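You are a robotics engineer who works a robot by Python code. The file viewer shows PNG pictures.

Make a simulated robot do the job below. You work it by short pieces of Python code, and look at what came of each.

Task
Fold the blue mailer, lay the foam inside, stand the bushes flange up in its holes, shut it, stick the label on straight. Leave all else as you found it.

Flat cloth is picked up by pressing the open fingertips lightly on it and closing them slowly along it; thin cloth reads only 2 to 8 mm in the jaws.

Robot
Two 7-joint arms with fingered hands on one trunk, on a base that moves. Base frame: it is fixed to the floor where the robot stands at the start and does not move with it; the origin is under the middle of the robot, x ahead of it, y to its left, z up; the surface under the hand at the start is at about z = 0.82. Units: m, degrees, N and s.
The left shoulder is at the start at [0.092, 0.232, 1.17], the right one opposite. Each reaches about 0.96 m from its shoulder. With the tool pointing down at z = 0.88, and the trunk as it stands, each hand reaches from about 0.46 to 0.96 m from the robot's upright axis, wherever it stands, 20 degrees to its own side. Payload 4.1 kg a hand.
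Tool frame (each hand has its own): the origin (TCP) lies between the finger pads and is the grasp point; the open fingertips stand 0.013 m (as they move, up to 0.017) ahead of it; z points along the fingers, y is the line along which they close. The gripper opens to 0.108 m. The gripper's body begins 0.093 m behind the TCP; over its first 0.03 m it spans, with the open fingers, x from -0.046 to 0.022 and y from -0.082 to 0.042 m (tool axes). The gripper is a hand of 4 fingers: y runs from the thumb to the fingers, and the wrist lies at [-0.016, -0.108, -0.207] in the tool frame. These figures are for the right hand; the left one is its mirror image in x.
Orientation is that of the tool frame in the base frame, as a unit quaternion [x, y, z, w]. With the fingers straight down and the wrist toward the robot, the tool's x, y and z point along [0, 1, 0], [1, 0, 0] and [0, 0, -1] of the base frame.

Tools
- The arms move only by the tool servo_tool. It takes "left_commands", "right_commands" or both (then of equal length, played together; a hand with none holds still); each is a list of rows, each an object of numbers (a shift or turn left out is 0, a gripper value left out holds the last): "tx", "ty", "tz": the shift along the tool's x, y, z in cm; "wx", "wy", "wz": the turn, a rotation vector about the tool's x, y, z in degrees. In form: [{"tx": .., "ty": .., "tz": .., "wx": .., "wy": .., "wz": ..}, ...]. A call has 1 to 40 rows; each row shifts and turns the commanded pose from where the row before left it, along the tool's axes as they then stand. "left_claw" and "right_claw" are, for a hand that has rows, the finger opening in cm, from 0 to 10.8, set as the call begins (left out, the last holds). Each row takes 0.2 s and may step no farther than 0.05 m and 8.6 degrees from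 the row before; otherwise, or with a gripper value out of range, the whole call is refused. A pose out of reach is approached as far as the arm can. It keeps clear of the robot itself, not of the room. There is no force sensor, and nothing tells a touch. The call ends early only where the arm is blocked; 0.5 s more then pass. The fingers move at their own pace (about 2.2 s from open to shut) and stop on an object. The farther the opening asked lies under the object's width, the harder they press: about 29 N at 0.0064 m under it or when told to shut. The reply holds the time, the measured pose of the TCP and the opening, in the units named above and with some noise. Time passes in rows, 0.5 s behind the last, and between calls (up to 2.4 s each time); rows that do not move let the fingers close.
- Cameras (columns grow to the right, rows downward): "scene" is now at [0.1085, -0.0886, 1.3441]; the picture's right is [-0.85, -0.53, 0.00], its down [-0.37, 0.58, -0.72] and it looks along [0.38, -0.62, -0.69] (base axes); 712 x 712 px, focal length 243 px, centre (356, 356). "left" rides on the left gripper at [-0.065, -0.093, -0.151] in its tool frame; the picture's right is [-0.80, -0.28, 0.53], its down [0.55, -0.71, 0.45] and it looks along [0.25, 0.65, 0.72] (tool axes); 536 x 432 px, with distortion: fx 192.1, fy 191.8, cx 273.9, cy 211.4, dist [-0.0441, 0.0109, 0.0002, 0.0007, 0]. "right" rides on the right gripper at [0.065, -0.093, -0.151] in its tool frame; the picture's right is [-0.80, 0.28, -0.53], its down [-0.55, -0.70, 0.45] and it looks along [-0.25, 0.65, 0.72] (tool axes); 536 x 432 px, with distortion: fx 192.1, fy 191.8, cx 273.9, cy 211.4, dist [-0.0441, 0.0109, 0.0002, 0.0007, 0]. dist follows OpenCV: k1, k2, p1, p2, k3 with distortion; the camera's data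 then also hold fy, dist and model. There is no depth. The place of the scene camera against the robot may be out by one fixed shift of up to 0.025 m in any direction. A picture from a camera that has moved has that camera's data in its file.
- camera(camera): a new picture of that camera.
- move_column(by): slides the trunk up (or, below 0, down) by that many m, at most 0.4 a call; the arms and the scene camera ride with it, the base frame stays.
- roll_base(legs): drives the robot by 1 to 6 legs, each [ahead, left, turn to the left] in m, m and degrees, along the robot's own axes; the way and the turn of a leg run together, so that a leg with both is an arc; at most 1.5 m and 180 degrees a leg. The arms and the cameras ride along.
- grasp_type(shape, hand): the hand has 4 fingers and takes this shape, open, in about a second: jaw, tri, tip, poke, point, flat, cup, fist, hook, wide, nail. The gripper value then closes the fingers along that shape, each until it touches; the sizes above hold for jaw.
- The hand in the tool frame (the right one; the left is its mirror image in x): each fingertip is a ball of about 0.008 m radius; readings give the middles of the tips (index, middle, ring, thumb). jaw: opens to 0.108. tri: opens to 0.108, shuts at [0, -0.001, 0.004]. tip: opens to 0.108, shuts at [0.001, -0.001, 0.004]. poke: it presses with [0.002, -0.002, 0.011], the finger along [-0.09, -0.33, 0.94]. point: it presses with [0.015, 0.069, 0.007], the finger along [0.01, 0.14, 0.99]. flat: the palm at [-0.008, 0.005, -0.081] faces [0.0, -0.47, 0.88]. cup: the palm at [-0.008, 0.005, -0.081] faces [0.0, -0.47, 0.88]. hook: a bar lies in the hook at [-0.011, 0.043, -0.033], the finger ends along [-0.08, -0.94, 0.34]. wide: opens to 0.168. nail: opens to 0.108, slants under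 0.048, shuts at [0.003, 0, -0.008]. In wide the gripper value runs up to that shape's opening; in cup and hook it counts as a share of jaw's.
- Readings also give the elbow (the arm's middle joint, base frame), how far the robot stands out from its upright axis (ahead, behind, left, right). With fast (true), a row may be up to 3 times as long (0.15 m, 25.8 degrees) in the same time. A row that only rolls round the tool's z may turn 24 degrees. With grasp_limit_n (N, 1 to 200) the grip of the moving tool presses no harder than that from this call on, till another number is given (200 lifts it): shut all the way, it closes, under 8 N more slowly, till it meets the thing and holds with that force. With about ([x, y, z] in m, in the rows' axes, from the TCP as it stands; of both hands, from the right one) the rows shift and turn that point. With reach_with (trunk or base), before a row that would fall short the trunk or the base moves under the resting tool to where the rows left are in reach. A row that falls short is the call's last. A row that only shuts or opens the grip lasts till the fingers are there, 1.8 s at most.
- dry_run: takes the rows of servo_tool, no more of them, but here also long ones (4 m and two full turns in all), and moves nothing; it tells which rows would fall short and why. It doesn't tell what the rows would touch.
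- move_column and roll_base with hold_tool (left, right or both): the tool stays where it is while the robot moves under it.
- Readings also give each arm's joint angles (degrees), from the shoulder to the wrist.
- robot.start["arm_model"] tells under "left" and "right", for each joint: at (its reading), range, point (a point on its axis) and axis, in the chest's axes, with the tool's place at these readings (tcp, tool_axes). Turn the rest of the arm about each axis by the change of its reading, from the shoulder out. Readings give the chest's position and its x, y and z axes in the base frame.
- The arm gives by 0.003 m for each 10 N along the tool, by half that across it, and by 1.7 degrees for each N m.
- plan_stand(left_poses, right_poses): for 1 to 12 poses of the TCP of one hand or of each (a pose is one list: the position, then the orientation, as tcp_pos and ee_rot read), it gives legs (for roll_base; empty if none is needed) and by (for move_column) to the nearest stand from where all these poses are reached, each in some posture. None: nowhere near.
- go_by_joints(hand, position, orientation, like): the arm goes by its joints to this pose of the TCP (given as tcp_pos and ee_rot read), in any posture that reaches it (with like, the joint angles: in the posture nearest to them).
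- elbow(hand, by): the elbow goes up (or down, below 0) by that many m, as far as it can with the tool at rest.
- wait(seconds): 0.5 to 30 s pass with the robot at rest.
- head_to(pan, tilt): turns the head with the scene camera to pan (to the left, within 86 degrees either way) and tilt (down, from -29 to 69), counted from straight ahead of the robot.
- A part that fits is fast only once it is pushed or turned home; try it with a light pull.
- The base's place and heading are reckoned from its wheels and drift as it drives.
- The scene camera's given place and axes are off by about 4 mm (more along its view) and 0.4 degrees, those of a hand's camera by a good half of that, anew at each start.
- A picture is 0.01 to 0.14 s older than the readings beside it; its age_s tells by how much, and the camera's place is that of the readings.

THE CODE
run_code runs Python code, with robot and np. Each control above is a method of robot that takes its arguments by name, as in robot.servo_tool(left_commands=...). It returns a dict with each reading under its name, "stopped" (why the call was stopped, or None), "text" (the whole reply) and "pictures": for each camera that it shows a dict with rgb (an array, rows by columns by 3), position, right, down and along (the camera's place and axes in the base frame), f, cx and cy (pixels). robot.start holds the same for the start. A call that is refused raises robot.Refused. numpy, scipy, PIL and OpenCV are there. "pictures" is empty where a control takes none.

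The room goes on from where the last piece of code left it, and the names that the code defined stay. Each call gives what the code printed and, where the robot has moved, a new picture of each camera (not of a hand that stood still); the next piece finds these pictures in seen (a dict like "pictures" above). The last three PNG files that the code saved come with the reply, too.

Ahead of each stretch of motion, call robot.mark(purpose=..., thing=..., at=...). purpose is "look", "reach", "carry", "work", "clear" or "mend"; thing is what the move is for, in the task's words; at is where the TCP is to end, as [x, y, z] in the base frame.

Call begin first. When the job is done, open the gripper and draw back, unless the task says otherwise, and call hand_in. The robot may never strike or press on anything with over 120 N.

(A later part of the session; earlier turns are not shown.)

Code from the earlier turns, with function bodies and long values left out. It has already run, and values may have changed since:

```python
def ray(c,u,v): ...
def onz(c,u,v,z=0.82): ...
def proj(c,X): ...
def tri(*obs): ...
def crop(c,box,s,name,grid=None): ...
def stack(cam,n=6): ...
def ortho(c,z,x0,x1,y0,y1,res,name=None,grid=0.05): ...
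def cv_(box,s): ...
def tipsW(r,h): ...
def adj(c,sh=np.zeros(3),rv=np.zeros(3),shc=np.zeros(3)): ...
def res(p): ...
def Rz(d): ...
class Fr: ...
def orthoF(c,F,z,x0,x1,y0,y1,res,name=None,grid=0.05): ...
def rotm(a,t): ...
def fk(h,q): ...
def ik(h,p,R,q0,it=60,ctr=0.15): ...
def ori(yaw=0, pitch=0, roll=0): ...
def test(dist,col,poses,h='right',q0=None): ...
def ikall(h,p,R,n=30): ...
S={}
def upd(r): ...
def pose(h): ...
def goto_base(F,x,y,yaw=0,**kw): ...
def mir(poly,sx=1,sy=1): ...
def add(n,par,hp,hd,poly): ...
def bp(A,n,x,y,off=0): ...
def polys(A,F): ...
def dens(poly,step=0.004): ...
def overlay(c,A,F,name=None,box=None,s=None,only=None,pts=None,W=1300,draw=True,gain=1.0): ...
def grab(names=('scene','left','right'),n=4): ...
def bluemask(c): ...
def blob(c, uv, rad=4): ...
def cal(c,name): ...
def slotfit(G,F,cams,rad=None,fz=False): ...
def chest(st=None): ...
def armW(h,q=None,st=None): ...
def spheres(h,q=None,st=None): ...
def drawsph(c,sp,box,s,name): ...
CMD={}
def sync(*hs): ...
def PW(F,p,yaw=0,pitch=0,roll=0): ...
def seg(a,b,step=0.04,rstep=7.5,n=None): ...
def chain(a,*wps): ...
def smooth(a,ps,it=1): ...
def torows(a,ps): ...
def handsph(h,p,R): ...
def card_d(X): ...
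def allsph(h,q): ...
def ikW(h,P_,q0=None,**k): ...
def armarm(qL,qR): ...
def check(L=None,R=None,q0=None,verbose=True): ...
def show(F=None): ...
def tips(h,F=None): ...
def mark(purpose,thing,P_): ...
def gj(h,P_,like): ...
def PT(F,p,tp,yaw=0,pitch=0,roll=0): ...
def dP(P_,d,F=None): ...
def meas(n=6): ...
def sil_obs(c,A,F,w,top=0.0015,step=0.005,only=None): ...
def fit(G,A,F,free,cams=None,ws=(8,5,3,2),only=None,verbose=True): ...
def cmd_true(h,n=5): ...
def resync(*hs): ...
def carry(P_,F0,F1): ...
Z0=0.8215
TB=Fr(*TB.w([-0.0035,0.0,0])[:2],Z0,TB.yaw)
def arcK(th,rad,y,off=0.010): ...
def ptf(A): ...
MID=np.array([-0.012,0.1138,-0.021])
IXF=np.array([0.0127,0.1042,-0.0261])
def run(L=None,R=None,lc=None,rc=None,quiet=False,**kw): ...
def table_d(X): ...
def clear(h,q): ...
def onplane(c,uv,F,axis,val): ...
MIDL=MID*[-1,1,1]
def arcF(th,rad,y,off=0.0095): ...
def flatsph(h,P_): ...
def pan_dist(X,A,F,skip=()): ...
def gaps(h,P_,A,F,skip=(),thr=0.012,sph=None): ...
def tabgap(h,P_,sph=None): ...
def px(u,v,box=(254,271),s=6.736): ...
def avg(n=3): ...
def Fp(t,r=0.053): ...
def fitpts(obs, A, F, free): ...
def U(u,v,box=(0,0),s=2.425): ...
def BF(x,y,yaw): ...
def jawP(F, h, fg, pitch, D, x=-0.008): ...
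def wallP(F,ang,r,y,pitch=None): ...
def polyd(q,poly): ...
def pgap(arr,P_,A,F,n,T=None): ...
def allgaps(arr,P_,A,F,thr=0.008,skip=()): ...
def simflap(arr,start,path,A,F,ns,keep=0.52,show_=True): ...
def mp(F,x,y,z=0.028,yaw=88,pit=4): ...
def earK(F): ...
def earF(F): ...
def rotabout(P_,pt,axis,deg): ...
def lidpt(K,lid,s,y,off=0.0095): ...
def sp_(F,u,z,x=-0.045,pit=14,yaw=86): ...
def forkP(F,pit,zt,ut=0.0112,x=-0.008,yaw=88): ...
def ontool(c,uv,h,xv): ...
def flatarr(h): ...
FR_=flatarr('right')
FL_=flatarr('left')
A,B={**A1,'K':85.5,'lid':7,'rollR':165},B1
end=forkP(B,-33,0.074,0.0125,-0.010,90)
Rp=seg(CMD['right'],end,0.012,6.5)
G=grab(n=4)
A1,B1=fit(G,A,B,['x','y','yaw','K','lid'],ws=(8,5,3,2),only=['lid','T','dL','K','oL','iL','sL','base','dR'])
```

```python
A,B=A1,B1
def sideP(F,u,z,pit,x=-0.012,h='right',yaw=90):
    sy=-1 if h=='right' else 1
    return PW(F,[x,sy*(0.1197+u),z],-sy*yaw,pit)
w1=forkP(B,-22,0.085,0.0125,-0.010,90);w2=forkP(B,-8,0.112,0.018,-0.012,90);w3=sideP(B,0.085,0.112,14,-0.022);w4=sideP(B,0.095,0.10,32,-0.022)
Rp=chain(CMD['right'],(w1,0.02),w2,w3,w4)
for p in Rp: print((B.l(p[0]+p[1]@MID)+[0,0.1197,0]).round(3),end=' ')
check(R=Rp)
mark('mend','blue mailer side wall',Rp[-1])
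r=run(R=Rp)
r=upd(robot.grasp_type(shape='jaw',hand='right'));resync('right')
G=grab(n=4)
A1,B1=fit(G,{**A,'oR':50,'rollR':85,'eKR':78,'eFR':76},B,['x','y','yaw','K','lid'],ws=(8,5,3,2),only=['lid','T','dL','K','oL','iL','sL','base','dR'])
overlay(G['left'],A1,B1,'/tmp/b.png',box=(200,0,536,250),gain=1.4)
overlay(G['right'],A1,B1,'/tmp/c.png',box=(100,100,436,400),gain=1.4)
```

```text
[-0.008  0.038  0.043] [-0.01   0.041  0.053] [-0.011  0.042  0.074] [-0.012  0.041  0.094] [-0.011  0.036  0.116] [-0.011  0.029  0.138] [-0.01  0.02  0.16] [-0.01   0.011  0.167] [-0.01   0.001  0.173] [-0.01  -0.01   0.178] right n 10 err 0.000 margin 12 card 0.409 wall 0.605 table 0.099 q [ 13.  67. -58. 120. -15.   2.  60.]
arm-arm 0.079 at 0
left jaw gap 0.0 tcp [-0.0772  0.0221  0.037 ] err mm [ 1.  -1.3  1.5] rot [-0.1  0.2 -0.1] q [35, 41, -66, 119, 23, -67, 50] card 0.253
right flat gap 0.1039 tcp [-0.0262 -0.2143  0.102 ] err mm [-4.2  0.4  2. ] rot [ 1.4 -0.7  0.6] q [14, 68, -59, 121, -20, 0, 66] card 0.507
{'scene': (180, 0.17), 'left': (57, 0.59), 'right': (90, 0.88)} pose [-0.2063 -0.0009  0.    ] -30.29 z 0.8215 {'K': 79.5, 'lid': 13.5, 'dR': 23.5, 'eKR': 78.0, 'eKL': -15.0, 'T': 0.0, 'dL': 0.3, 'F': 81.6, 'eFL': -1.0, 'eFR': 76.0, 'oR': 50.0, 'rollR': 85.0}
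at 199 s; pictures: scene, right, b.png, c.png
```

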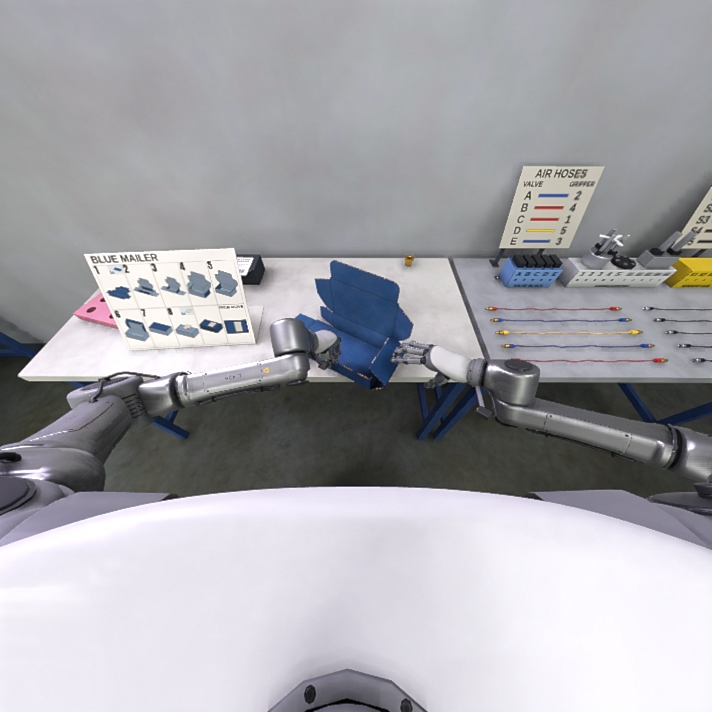

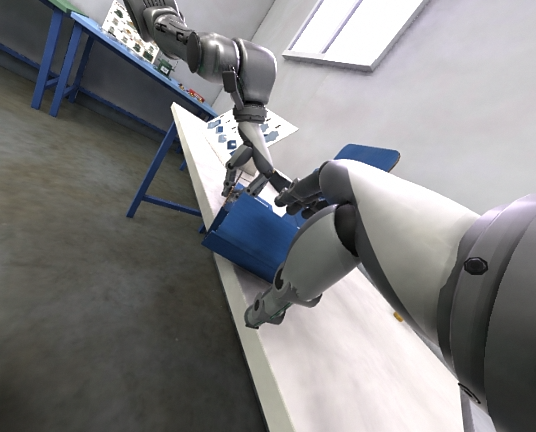

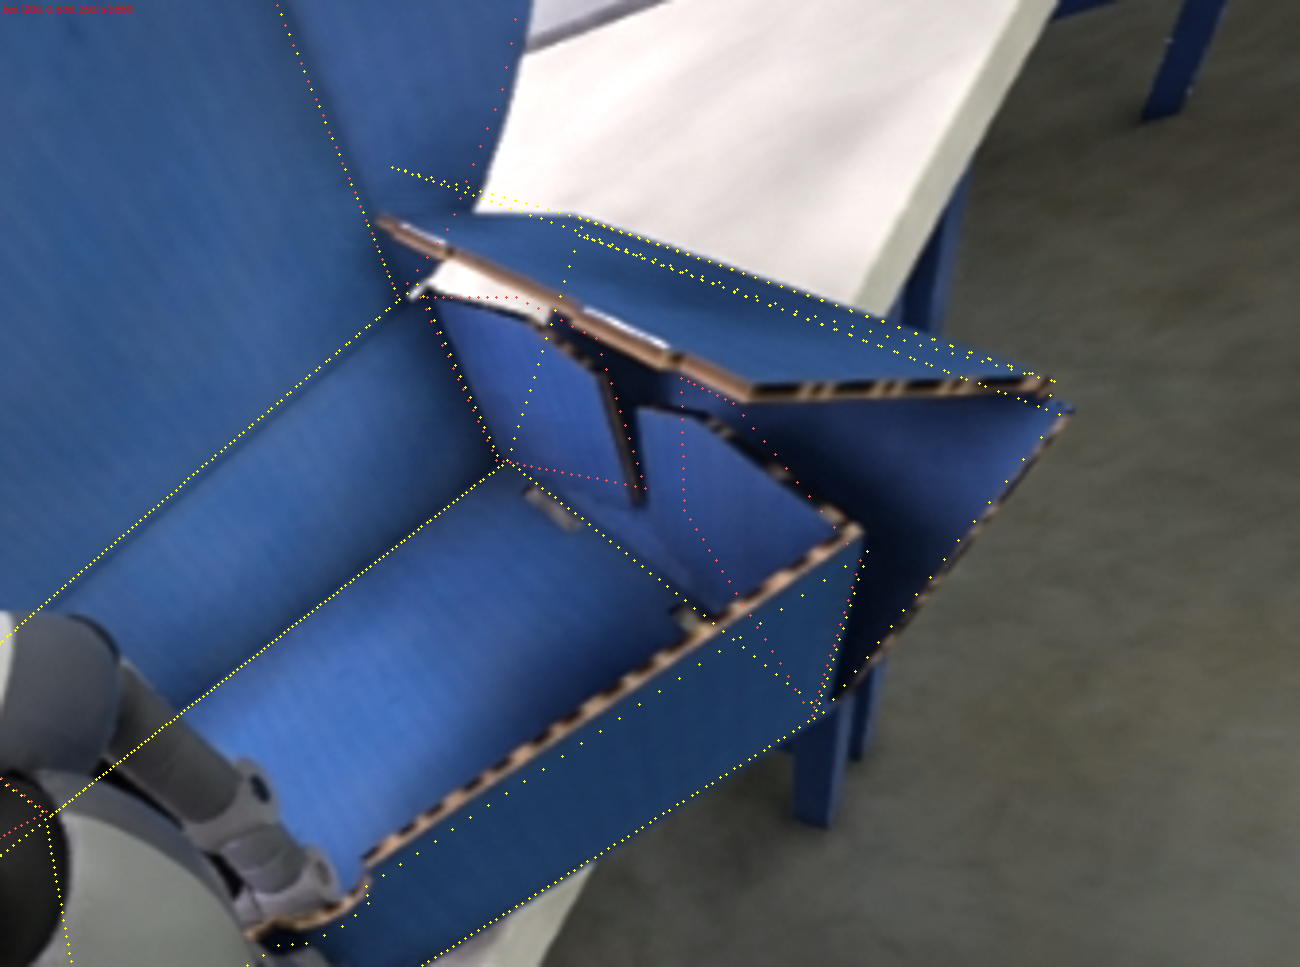

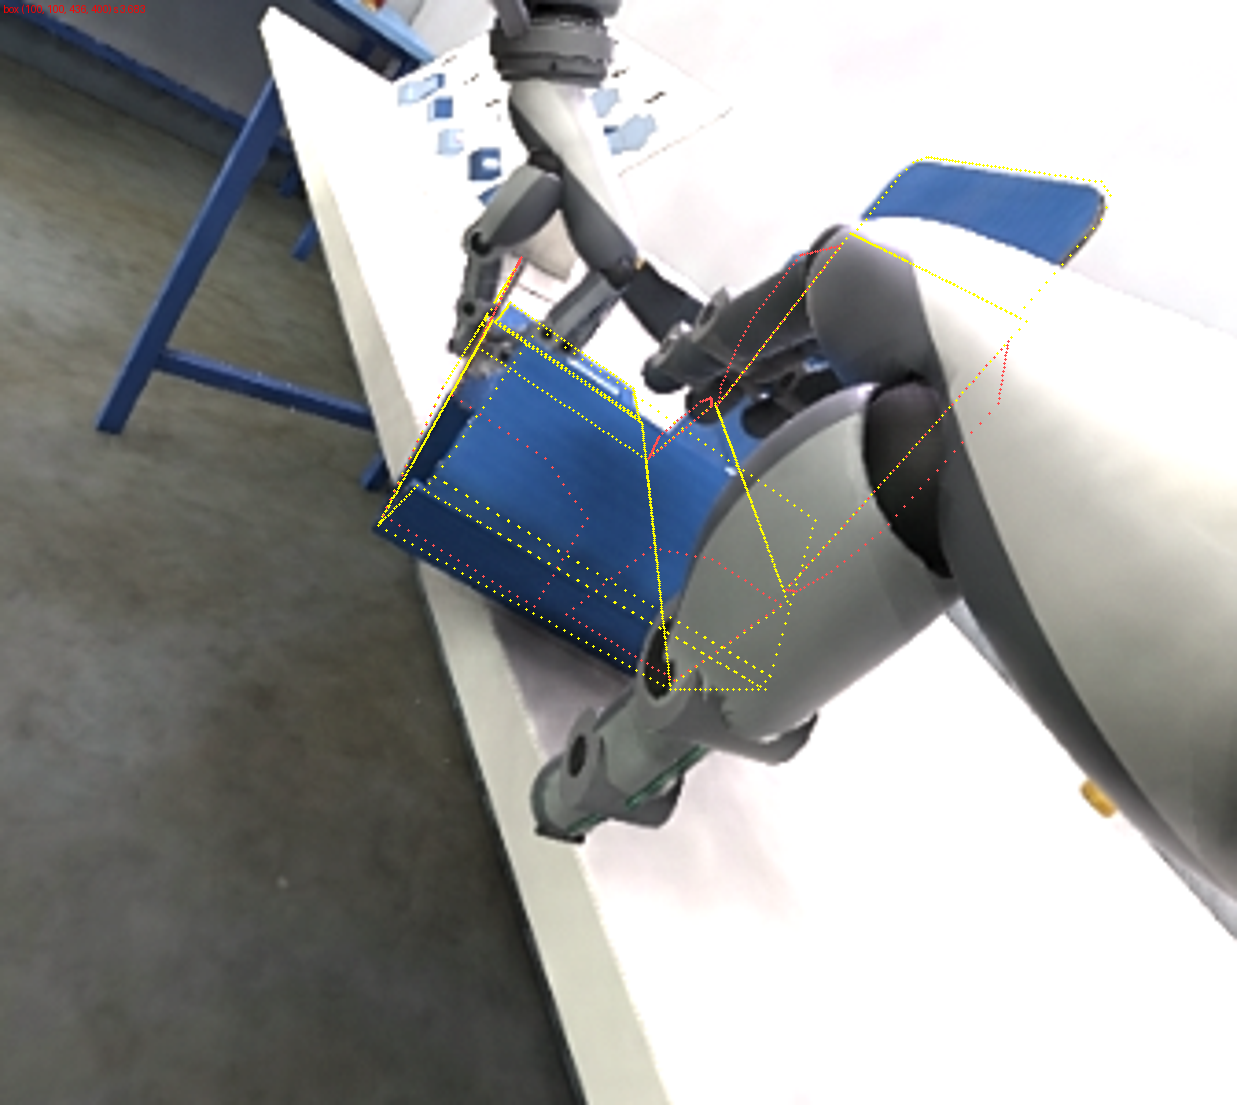

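```python
c=G['left'];bx=(200,0);s_=3.869
ob=[(c,'iR',0.0702,-0.2626,0,*U(378,220,bx,s_)),(c,'iR',-0.0702,-0.2626,0,*U(748,395,bx,s_)),(c,'oR',-0.0763,-0.1894,0,*U(1068,412,bx,s_)),(c,'F',-0.1439,-0.1172,0,*U(860,529,bx,s_)),(c,'K',0.1459,-0.1172,0,*U(425,286,bx,s_)),
(c,'eKR',0.1268,-0.1889,0,*U(602,374,bx,s_)),(c,'eKR',0.0793,-0.1889,0,*U(641,505,bx,s_)),(c,'eFR',-0.1268,-0.1889,0,*U(636,405,bx,s_))]
A=fitpts(ob,A1,B1,['oR','rollR','F','K','eKR','eFR']);B=B1;A['lid']=93-A['K']
def thP(F,T,pit,D,x=-0.012,h='right'):
    sy=-1 if h=='right' else 1
    return PT(F,[x,sy*(0.1197+T[0]),T[1]],np.array([0,-D/2,0.003]),-sy*90,pit)
D=0.066
P1=thP(B,(0.08,0.045),48,D)
Ra=seg(CMD['right'],P1,n=5)
Rb=[thP(B,(0.062,0.042),48,D),thP(B,(0.046,0.042),47,D),thP(B,(0.033,0.05),40,D),thP(B,(0.019,0.053),32,D),thP(B,(0.0095,0.051),24,D),thP(B,(0.0085,0.048),17,D),thP(B,(0.0085,0.046),10,D)]
check(R=Ra+Rb)
mark('work','blue mailer side wall',Rb[-1])
r=run(R=Ra+Rb,rc=5.3)
G=grab(n=4)
A1,B1=fit(G,{**A,'oR':89,'rollR':116,'eKR':90,'eFR':90},B,['x','y','yaw','K','lid'],ws=(8,5,3,2),only=['lid','T','dL','K','oL','iL','sL','base','dR'])
print(tips('right',B1))
overlay(G['left'],A1,B1,'/tmp/b.png',box=(200,0,536,250),gain=1.4)
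```

```text
{'oR': 50.1, 'rollR': 94.5, 'F': 84.4, 'K': 84.0, 'eKR': 80.6, 'eFR': 83.3} [ 1.   0.2  0.6  0.3 -2.   0.5 -1.9  2.9 -0.1  0.1 -0.  -1.   0.3  1.5  0.3  0.5]
right n 12 err 0.000 margin 26 card 0.368 wall 0.574 table 0.095 q [  63.   54. -105.  113.   -1.  -20.   75.]
arm-arm 0.037 at 11
left jaw gap 0.0 tcp [-0.0764  0.0215  0.0374] err mm [ 1.  -0.1  1.9] rot [-0.2 -0.  -0.1] q [35, 41, -66, 119, 22, -67, 50] card 0.252
right jaw gap 0.0541 tcp [-0.0122 -0.095   0.0556] err mm [-0.2  1.2  0.9] rot [-0.5  0.1  0. ] q [62, 54, -104, 113, -1, -20, 74] card 0.367
{'scene': (179, 0.45), 'left': (60, 0.53), 'right': (89, 0.35)} pose [-0.2077 -0.0026  0.    ] -30.25 z 0.8215 {'K': 83.9, 'lid': 7.6, 'dR': 23.5, 'eKR': 90.0, 'eKL': -15.0, 'T': 0.0, 'dL': 0.3, 'F': 84.4, 'eFL': -1.0, 'eFR': 90.0, 'oR': 89.0, 'rollR': 116.0}
[[-0.0197 -0.0578  0.0586]
 [-0.0021 -0.0587  0.0584]
 [ 0.0148 -0.0582  0.0618]
 [-0.0086 -0.1268  0.0468]]
at 202 s; pictures: scene, right, b.png
```

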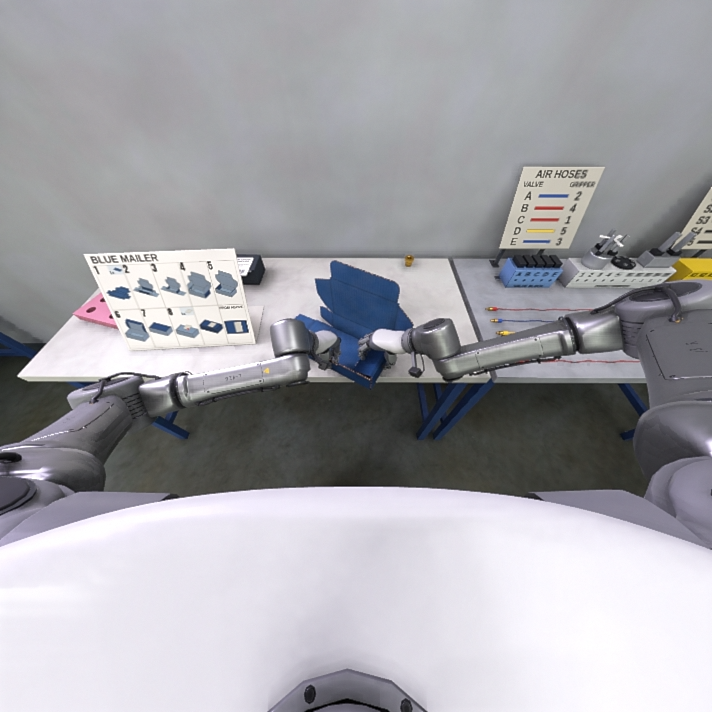

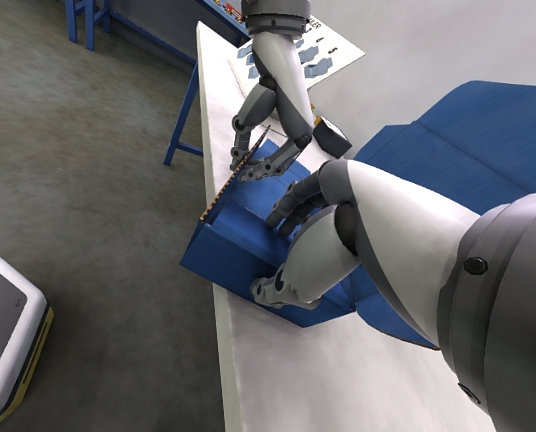

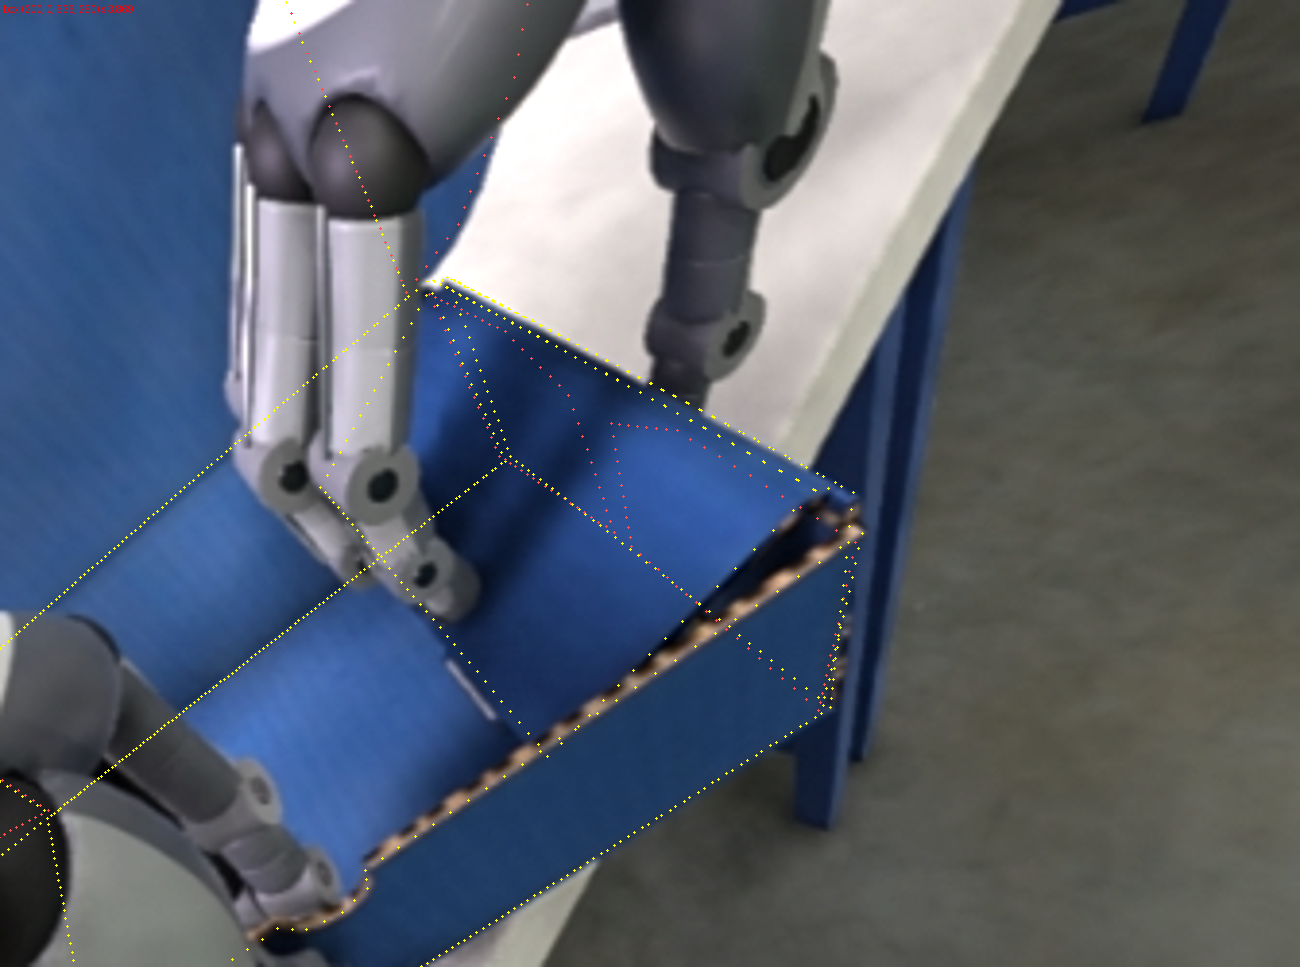

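```python
A,B=A1,B1
Ra=[thP(B,(0.009,0.044),5,0.059),thP(B,(0.009,0.040),0,0.048),thP(B,(0.009,0.034),-3,0.042),thP(B,(0.009,0.027),-6,0.041),thP(B,(0.009,0.0205),-8,0.041)]
Rb=[thP(B,(0.009,0.0195),-8,0.034),thP(B,(0.009,0.0185),-8,0.027)]
check(R=Ra+Rb)
mark('work','blue mailer side wall',Rb[-1])
r=run(R=Ra,rc=2.6)
print(tips('right'))
r=run(R=Rb+[Rb[-1]]*2,rc=0.0)
G=grab(n=4)
A1,B1=fit(G,{**A,'rollR':180},B,['x','y','yaw','K','lid'],ws=(8,5,3,2),only=['lid','T','dL','K','oL','iL','sL','base','dR'])
print(tips('right',B1))
SLOT=np.array([[x,-0.113,0.003] for x in(0.053,0.027,-0.027,-0.053)])
overlay(G['left'],A1,B1,'/tmp/b.png',box=(280,50,450,210),gain=1.8,draw=False,pts=B1.w(SLOT))
overlay(G['right'],A1,B1,'/tmp/c.png',box=(150,100,400,320),gain=1.6,draw=False)
```

```text
right n 7 err 0.000 margin 28 card 0.346 wall 0.567 table 0.062 q [  76.   47. -116.  114.   27.  -28.   62.]
arm-arm 0.024 at 4
left jaw gap 0.0 tcp [-0.076   0.0237  0.0374] err mm [ 1.  -0.1  1.9] rot [-0.2 -0.  -0.1] q [35, 41, -66, 119, 22, -67, 50] card 0.251
right jaw gap 0.032 tcp [-0.0109 -0.1066  0.0201] err mm [ 1.1  1.4 -0.5] rot [-0.4  0.1  0.1] q [80, 44, -122, 112, 21, -25, 72] card 0.346
[[-0.0194 -0.0853  0.0124]
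 [-0.0005 -0.0833  0.0141]
 [ 0.0167 -0.0857  0.0174]
 [-0.0099 -0.1262  0.021 ]]
left jaw gap 0.0 tcp [-0.0769  0.0233  0.0371] err mm [ 0.1 -0.6  1.6] rot [-0.2  0.1 -0.1] q [35, 41, -66, 119, 22, -67, 50] card 0.250
right jaw gap 0.0199 tcp [-0.012  -0.1148  0.0195] err mm [ 0.   0.1 -0.1] rot [-0.3  0.2  0.1] q [80, 45, -123, 112, 19, -24, 74] card 0.352
{'scene': (171, 0.24), 'left': (52, 0.48), 'right': (89, 0.35)} pose [-0.2057  0.      0.    ] -30.47 z 0.8215 {'K': 84.7, 'lid': 8.0, 'dR': 23.5, 'eKR': 90.0, 'eKL': -15.0, 'T': 0.0, 'dL': 0.3, 'F': 84.4, 'eFL': -1.0, 'eFR': 90.0, 'oR': 89.0, 'rollR': 180.0}
[[-0.0207 -0.1054  0.0138]
 [-0.0015 -0.1051  0.0158]
 [ 0.015  -0.1035  0.0191]
 [-0.0129 -0.1285  0.0196]]
at 206 s; pictures: scene, right, b.png, c.png
```

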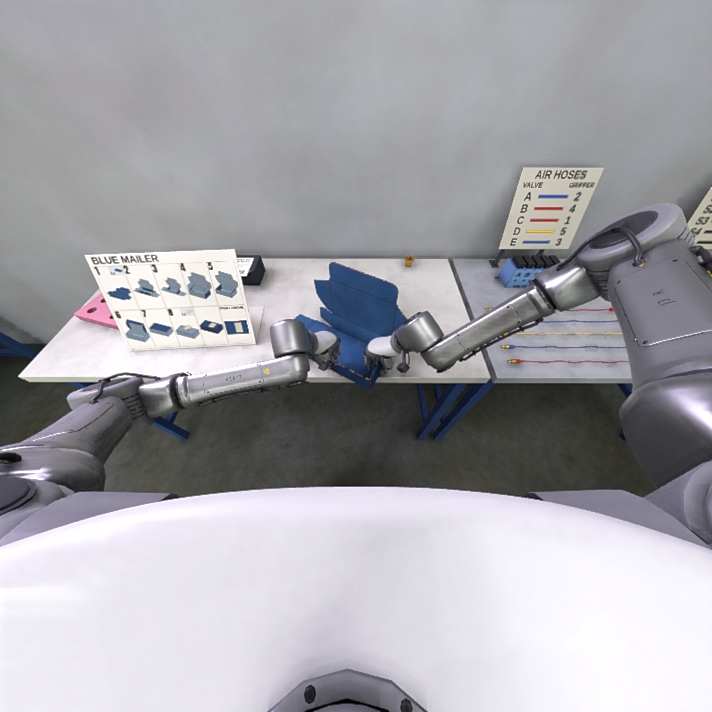

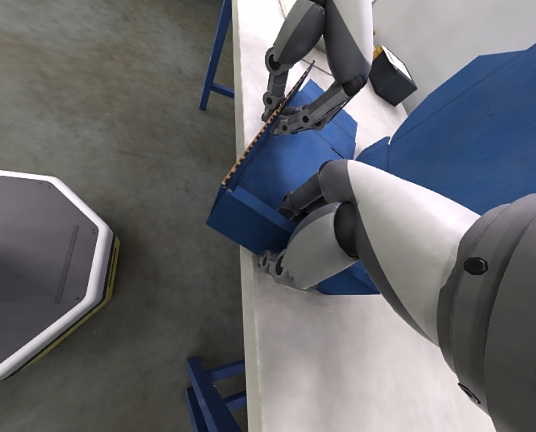

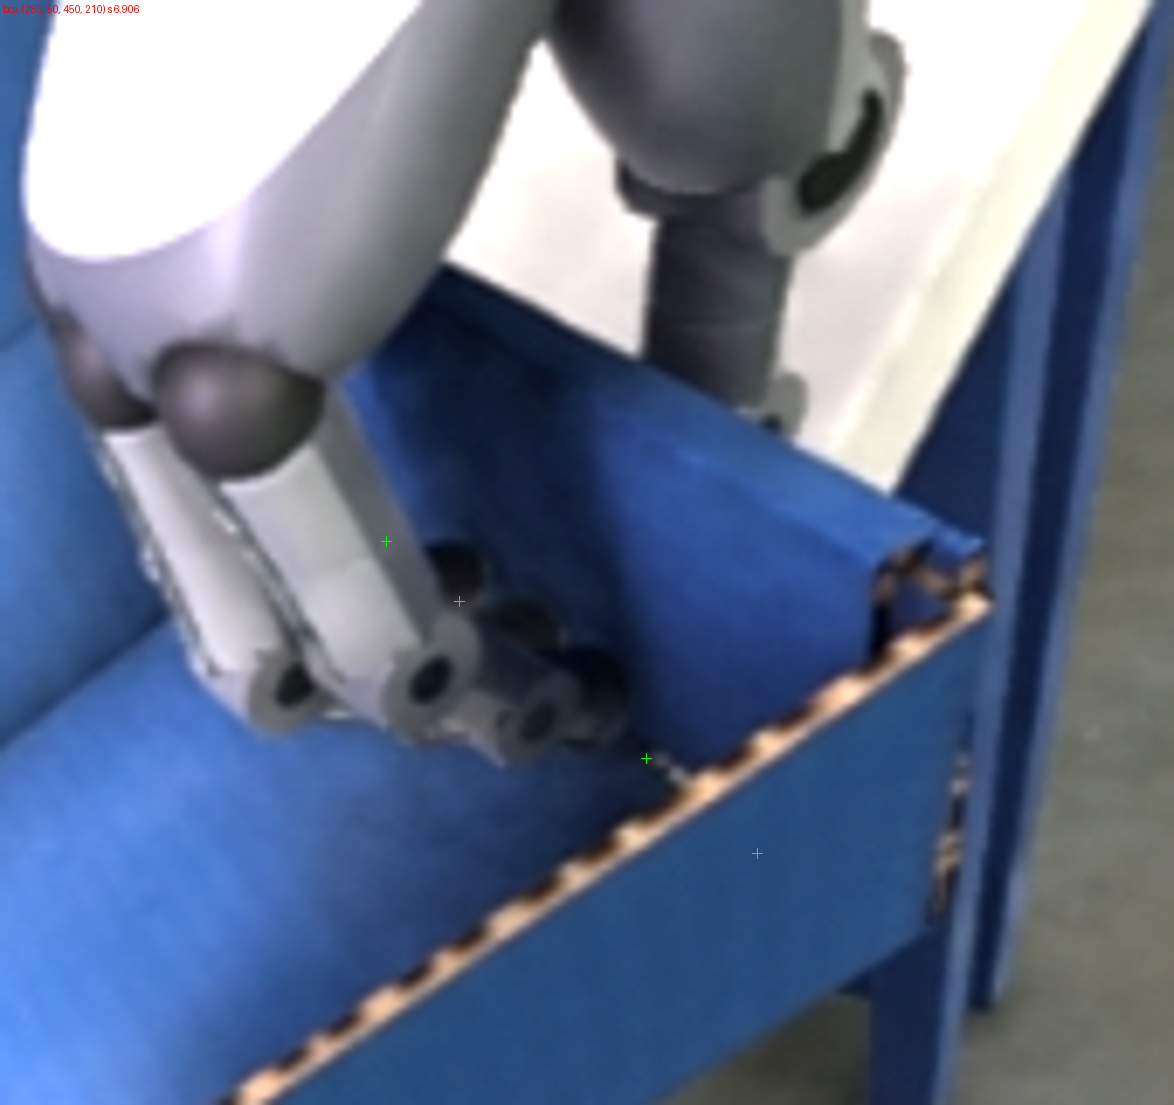

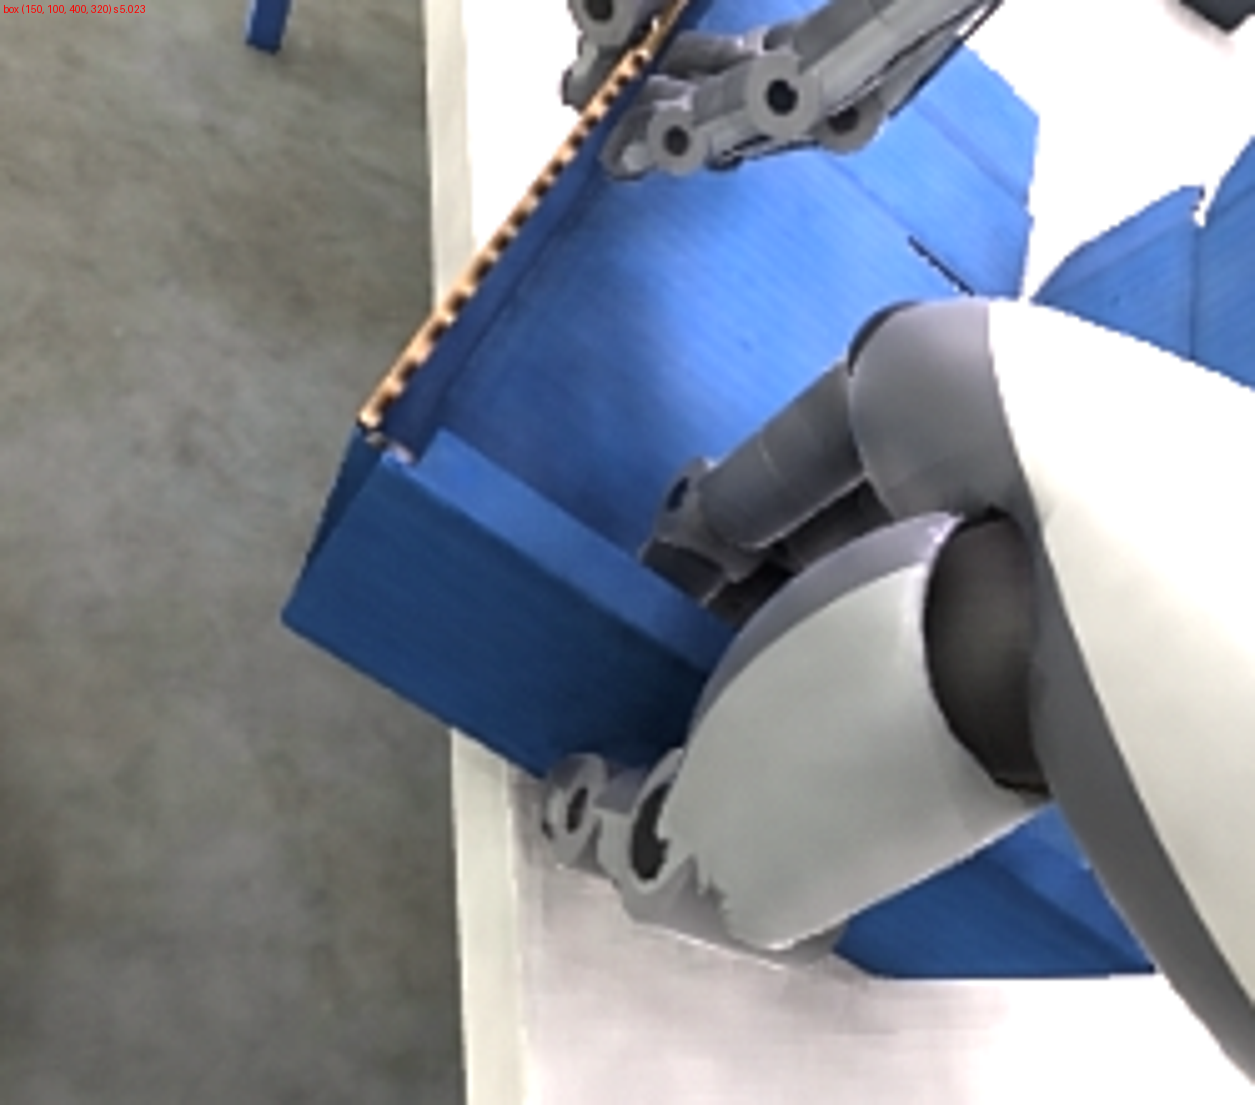

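```python
A,B=A1,B1
up=dP(CMD['right'],[0,0.004,0.0])
Rp=[up,up]+seg(up,sideP(B,-0.008,0.105,0),0.03)
mark('clear','blue mailer side wall',Rp[-1])
r=run(R=Rp,rc=3.2)
G=grab(n=6)
A1,B1=fit(G,{**A,'rollR':180},B,['x','y','yaw','K','lid'],ws=(8,5,3,2),only=['lid','T','dL','K','oL','iL','sL','base','dR','oR'])
overlay(G['left'],A1,B1,'/tmp/b.png',box=(280,50,450,210),gain=1.8,draw=False,pts=B1.w(SLOT))
overlay(G['right'],A1,B1,'/tmp/c.png',box=(150,100,400,320),gain=1.6,draw=False)
```

```text
left jaw gap 0.0 tcp [-0.0763  0.0207  0.0371] err mm [1.2 0.4 1.6] rot [-0.3  0.1 -0.1] q [35, 41, -66, 119, 22, -67, 50] card 0.250
right jaw gap 0.032 tcp [-0.0113 -0.1112  0.1047] err mm [ 0.7  0.5 -0.3] rot [-0.2  0.1 -0.1] q [83, 54, -118, 121, 16, -24, 74] card 0.375
{'scene': (211, 0.35), 'left': (66, 0.41), 'right': (149, 0.4)} pose [-0.2056  0.0005  0.    ] -30.24 z 0.8215 {'K': 84.1, 'lid': 8.6, 'dR': 23.5, 'eKR': 90.0, 'eKL': -15.0, 'T': 0.0, 'dL': 0.3, 'F': 84.4, 'eFL': -1.0, 'eFR': 90.0, 'oR': 89.0, 'rollR': 180.0}
at 208 s; pictures: scene, right, b.png, c.png
```

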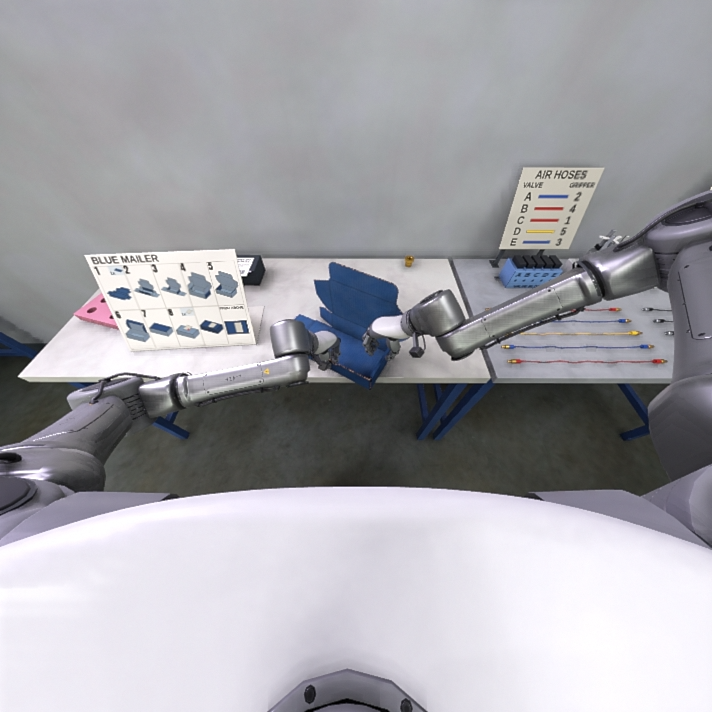

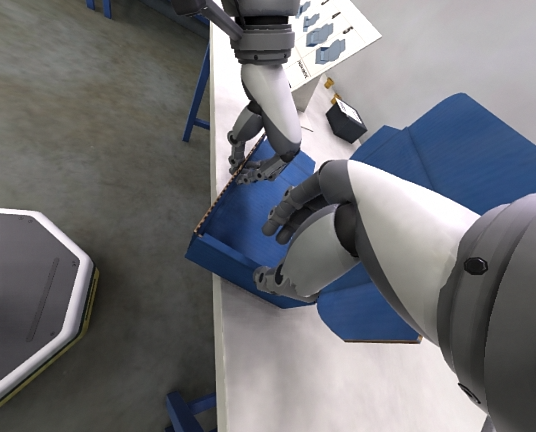

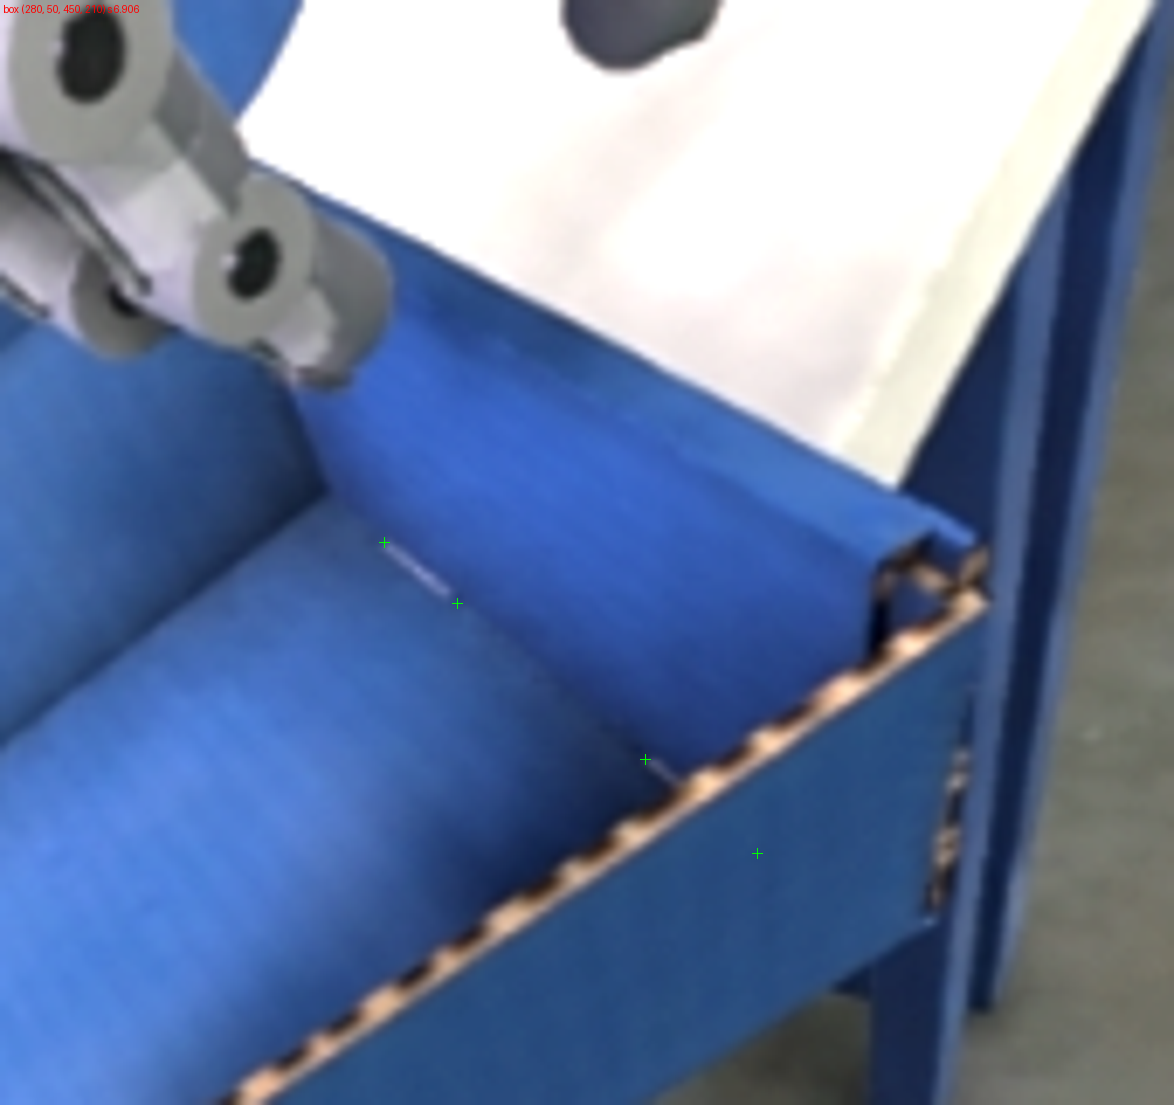

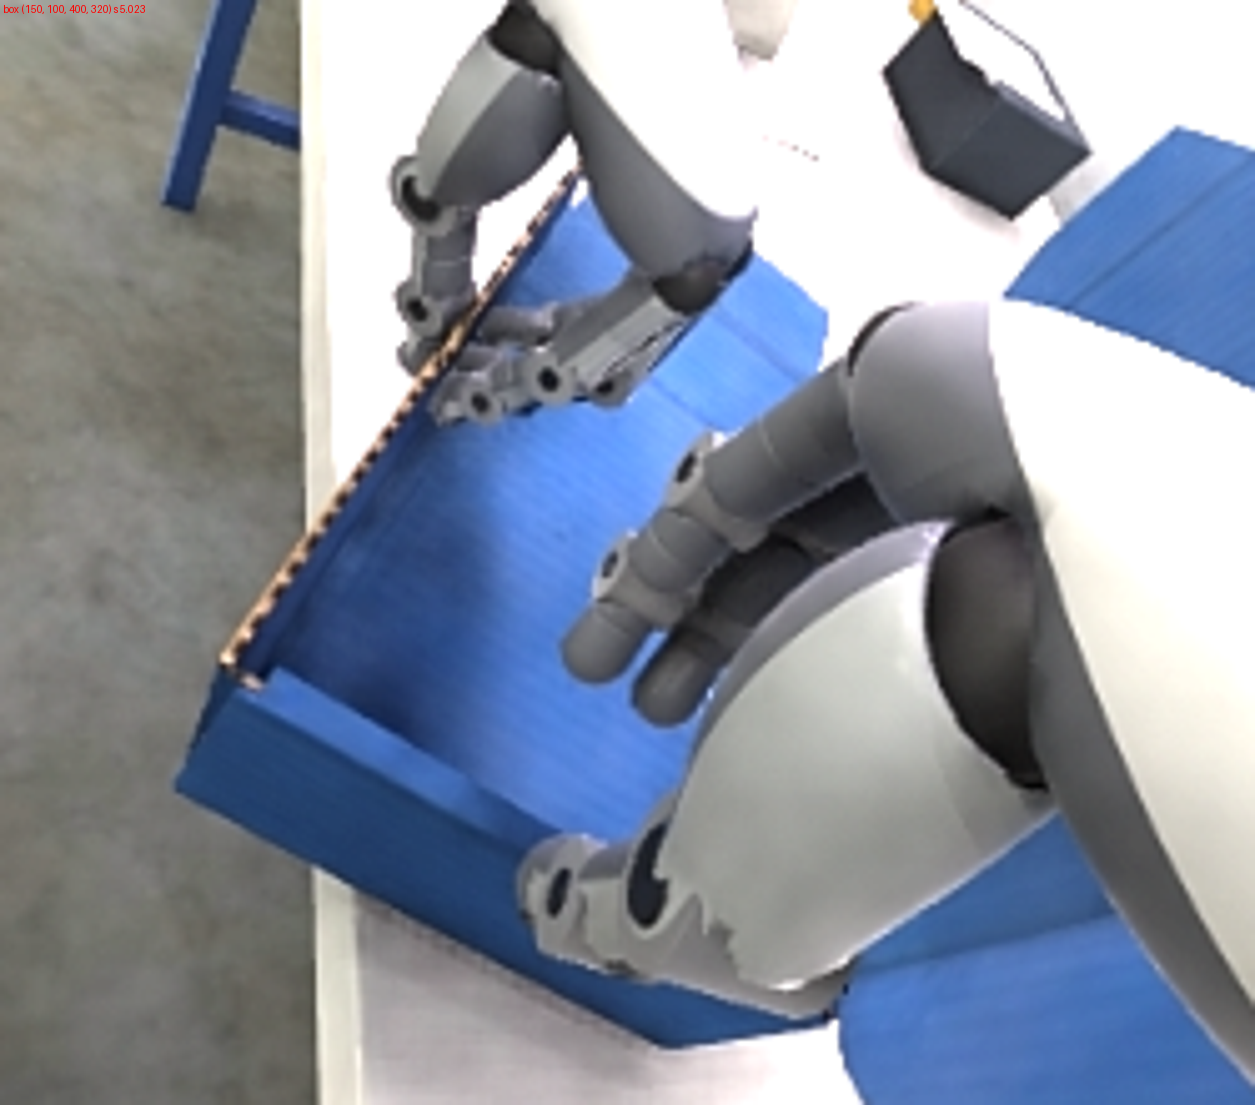

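```python
A,B=A1,B1
Bt=BF(-0.205,-0.045,27)
def midF(t,F0,F1): 
    o=F0.o+(F1.o-F0.o)*t;return Fr(o[0],o[1],Z0,F0.yaw+(F1.yaw-F0.yaw)*t)
l0=dP(CMD['left'],[0,0,0.002])
ts=np.linspace(0,1,11)[1:]
Lp=[l0]
for t in ts:
    p=carry(l0,B,midF(t,B,Bt));Lp.append(rotabout(p,p[0],[0,0,1],6*min(1,t*3)))
rw=PW(TB,[-0.27,-0.30,0.13],42,0)
Rp=seg(CMD['right'],rw,n=7)
for i,(t,p) in enumerate(zip(np.r_[0,ts],Rp)): print(i,allgaps(FR_[-18:]*[1,1,1,1.5],p,A,midF(t,B,Bt),thr=0.02),end=' ')
check(L=Lp,R=Rp)
mark('carry','blue mailer',Lp[-1])
r=run(L=Lp,R=Rp,rc=2.4)
G=grab(n=4)
A1,B1=fit(G,A,Bt,['x','y','yaw','K','lid'],ws=(16,12,8,5,3,2),only=['lid','T','dL','K','oL','iL','sL','base','dR','oR'])
overlay(G['scene'],A1,B1,'/tmp/a.png')
```

```text
0 {'lid': (18.2, 0), 'dR': (5.1, 2)} 1 {'dR': (2.2, 0)} 2 {'dR': (6.9, 0)} 3 {} 4 {} 5 {} 6 {} left n 11 err 0.000 margin 1 card 0.250 wall 0.548 table 0.086 q [  32.    3.  -63.   99.   -5. -114.   97.]
right n 7 err 0.000 margin 18 card 0.404 wall 0.564 table 0.159 q [  75.   83. -115.  126.   23.  -18.   62.]
arm-arm 0.082 at 0
left jaw gap 0.0 tcp [-0.0327 -0.0938  0.0378] err mm [ 2.6 -0.8  0.3] rot [-0.1 -0.1 -0. ] q [32, 4, -63, 99, -5, -113, 98] card 0.327
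right jaw gap 0.0247 tcp [ 0.0951 -0.2915  0.1297] err mm [-0.6  0.5 -0.3] rot [-0.6  0.1  0.2] q [79, 83, -120, 125, 15, -16, 70] card 0.586
{'scene': (206, 0.41), 'left': (59, 0.49), 'right': (197, 0.51)} pose [-0.2067 -0.0434  0.    ] 30.61 z 0.8215 {'K': 80.2, 'lid': 13.3, 'dR': 23.5, 'eKR': 90.0, 'eKL': -15.0, 'T': 0.0, 'dL': 0.3, 'F': 84.4, 'eFL': -1.0, 'eFR': 90.0, 'oR': 89.0, 'rollR': 180.0}
at 212 s; pictures: scene, right, left, a.png
```

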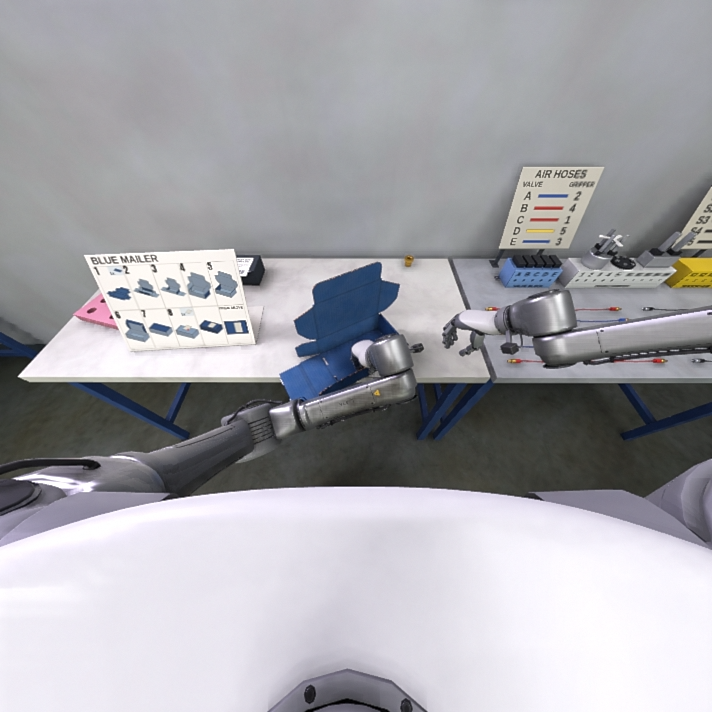

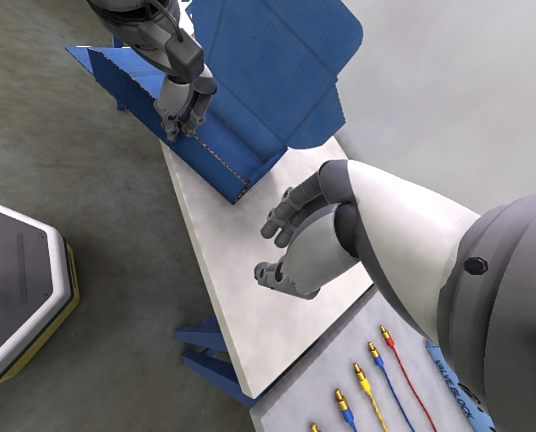

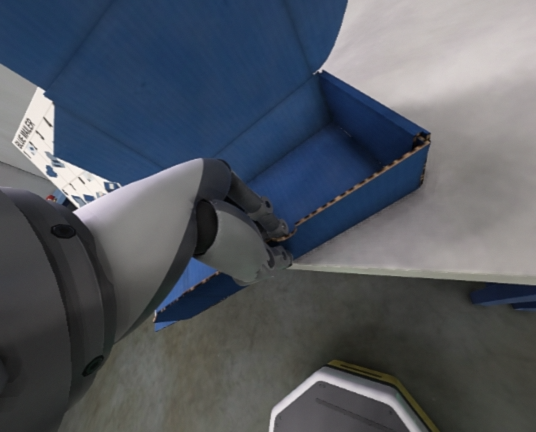

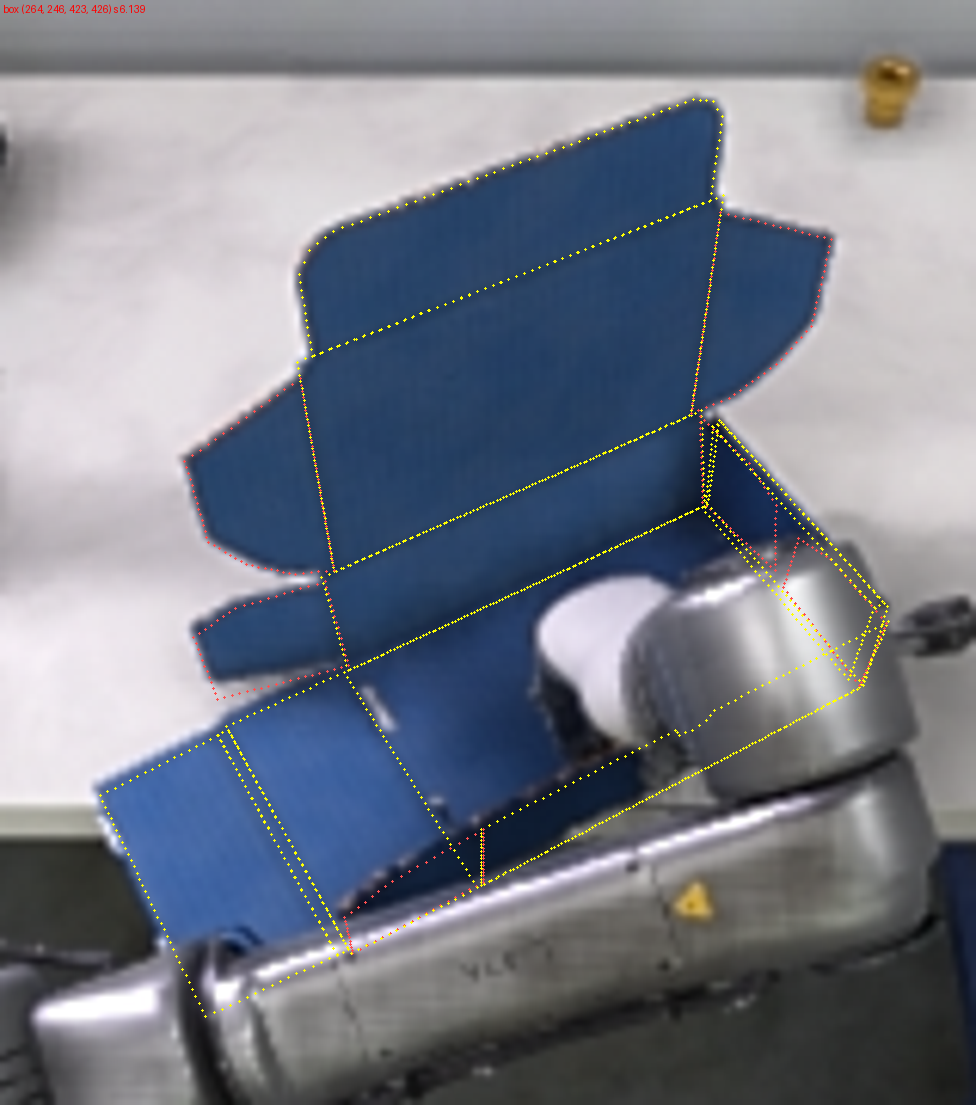

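```python
A,B={**A1,'K':84.5,'lid':8.5,'eKL':-22},B1
def mpL(F,x,y,z=0.028,yaw=88,pit=4): return PT(F,[x,-y,z],MIDL,-yaw,pit)   # mirror of mp
lup=dP(CMD['left'],[-0.004,0.005,0.065]);lup=(lup[0],B.R@ori(-10,0))
l2=PW(B,[-0.045,0.17,0.125],-42,2);l3=PW(B,[0.05,0.29,0.09],-70,4);l4=dP(mpL(B,0.155,-0.2,0.033,85),[0,0,0.04])
Lp=[CMD['left']]*2+smooth(CMD['left'],chain(CMD['left'],(lup,0.035),(l2,0.045),(l3,0.045),(l4,0.04)))
gR=wallP(B,85,0.036,-0.03);hv=dP(gR,[-0.006,0,0.07])
n0=len(Lp)-10
Rp=[CMD['right']]*n0+smooth(CMD['right'],seg(CMD['right'],dP(hv,[-0.01,-0.03,0.02]),n=6)+[hv]+seg(hv,gR,n=3))
print(len(Lp),len(Rp))
check(L=Lp,R=Rp)
JW=np.array([[x,y,z,r_] for x in(-0.028,-0.01,0.009) for y,z,r_ in((0.02,0.004,0.008),(0.035,-0.012,0.009),(0.048,-0.036,0.01),(0.042,-0.06,0.01),(0.036,-0.084,0.013))]+[[0,y,z,r_] for y,z,r_ in((-0.02,0.003,0.009),(-0.03,-0.015,0.01),(-0.036,-0.045,0.012),(-0.03,-0.08,0.02))]+[[-0.013,0,-0.11,0.035],[-0.016,-0.05,-0.14,0.034],[-0.016,-0.108,-0.207,0.055],[0.07,-0.097,-0.16,0.024]])
JWL=JW*[-1,1,1,1]
print([allgaps(JWL,p,A,B,thr=0.012) for p in Lp]);print([allgaps(JW,p,A,B,thr=0.012) for p in Rp[n0:]])
print(allgaps(FL_,l4,A,B,thr=0.03))
```

```text
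16 16
left n 16 err 0.024 margin 1 card 0.083 wall 0.552 table 0.085 q [ 26.  72. -52. 114.  74. -33. -13.]
right n 16 err 0.000 margin 13 card 0.399 wall 0.557 table 0.094 q [ 52.  52. -94. 120.   5. -52.  82.]
arm-arm 0.087 at 1
[{'F': (5.1, 15)}, {'F': (5.1, 15)}, {'F': (3.9, 15)}, {}, {}, {}, {}, {}, {}, {}, {}, {}, {}, {}, {}, {}]
[{}, {}, {}, {}, {}, {}, {}, {}, {'F': (8.9, 15)}, {'F': (9.2, 15)}]
{}
at 212 s; pictures: none, as the robot has not moved
```

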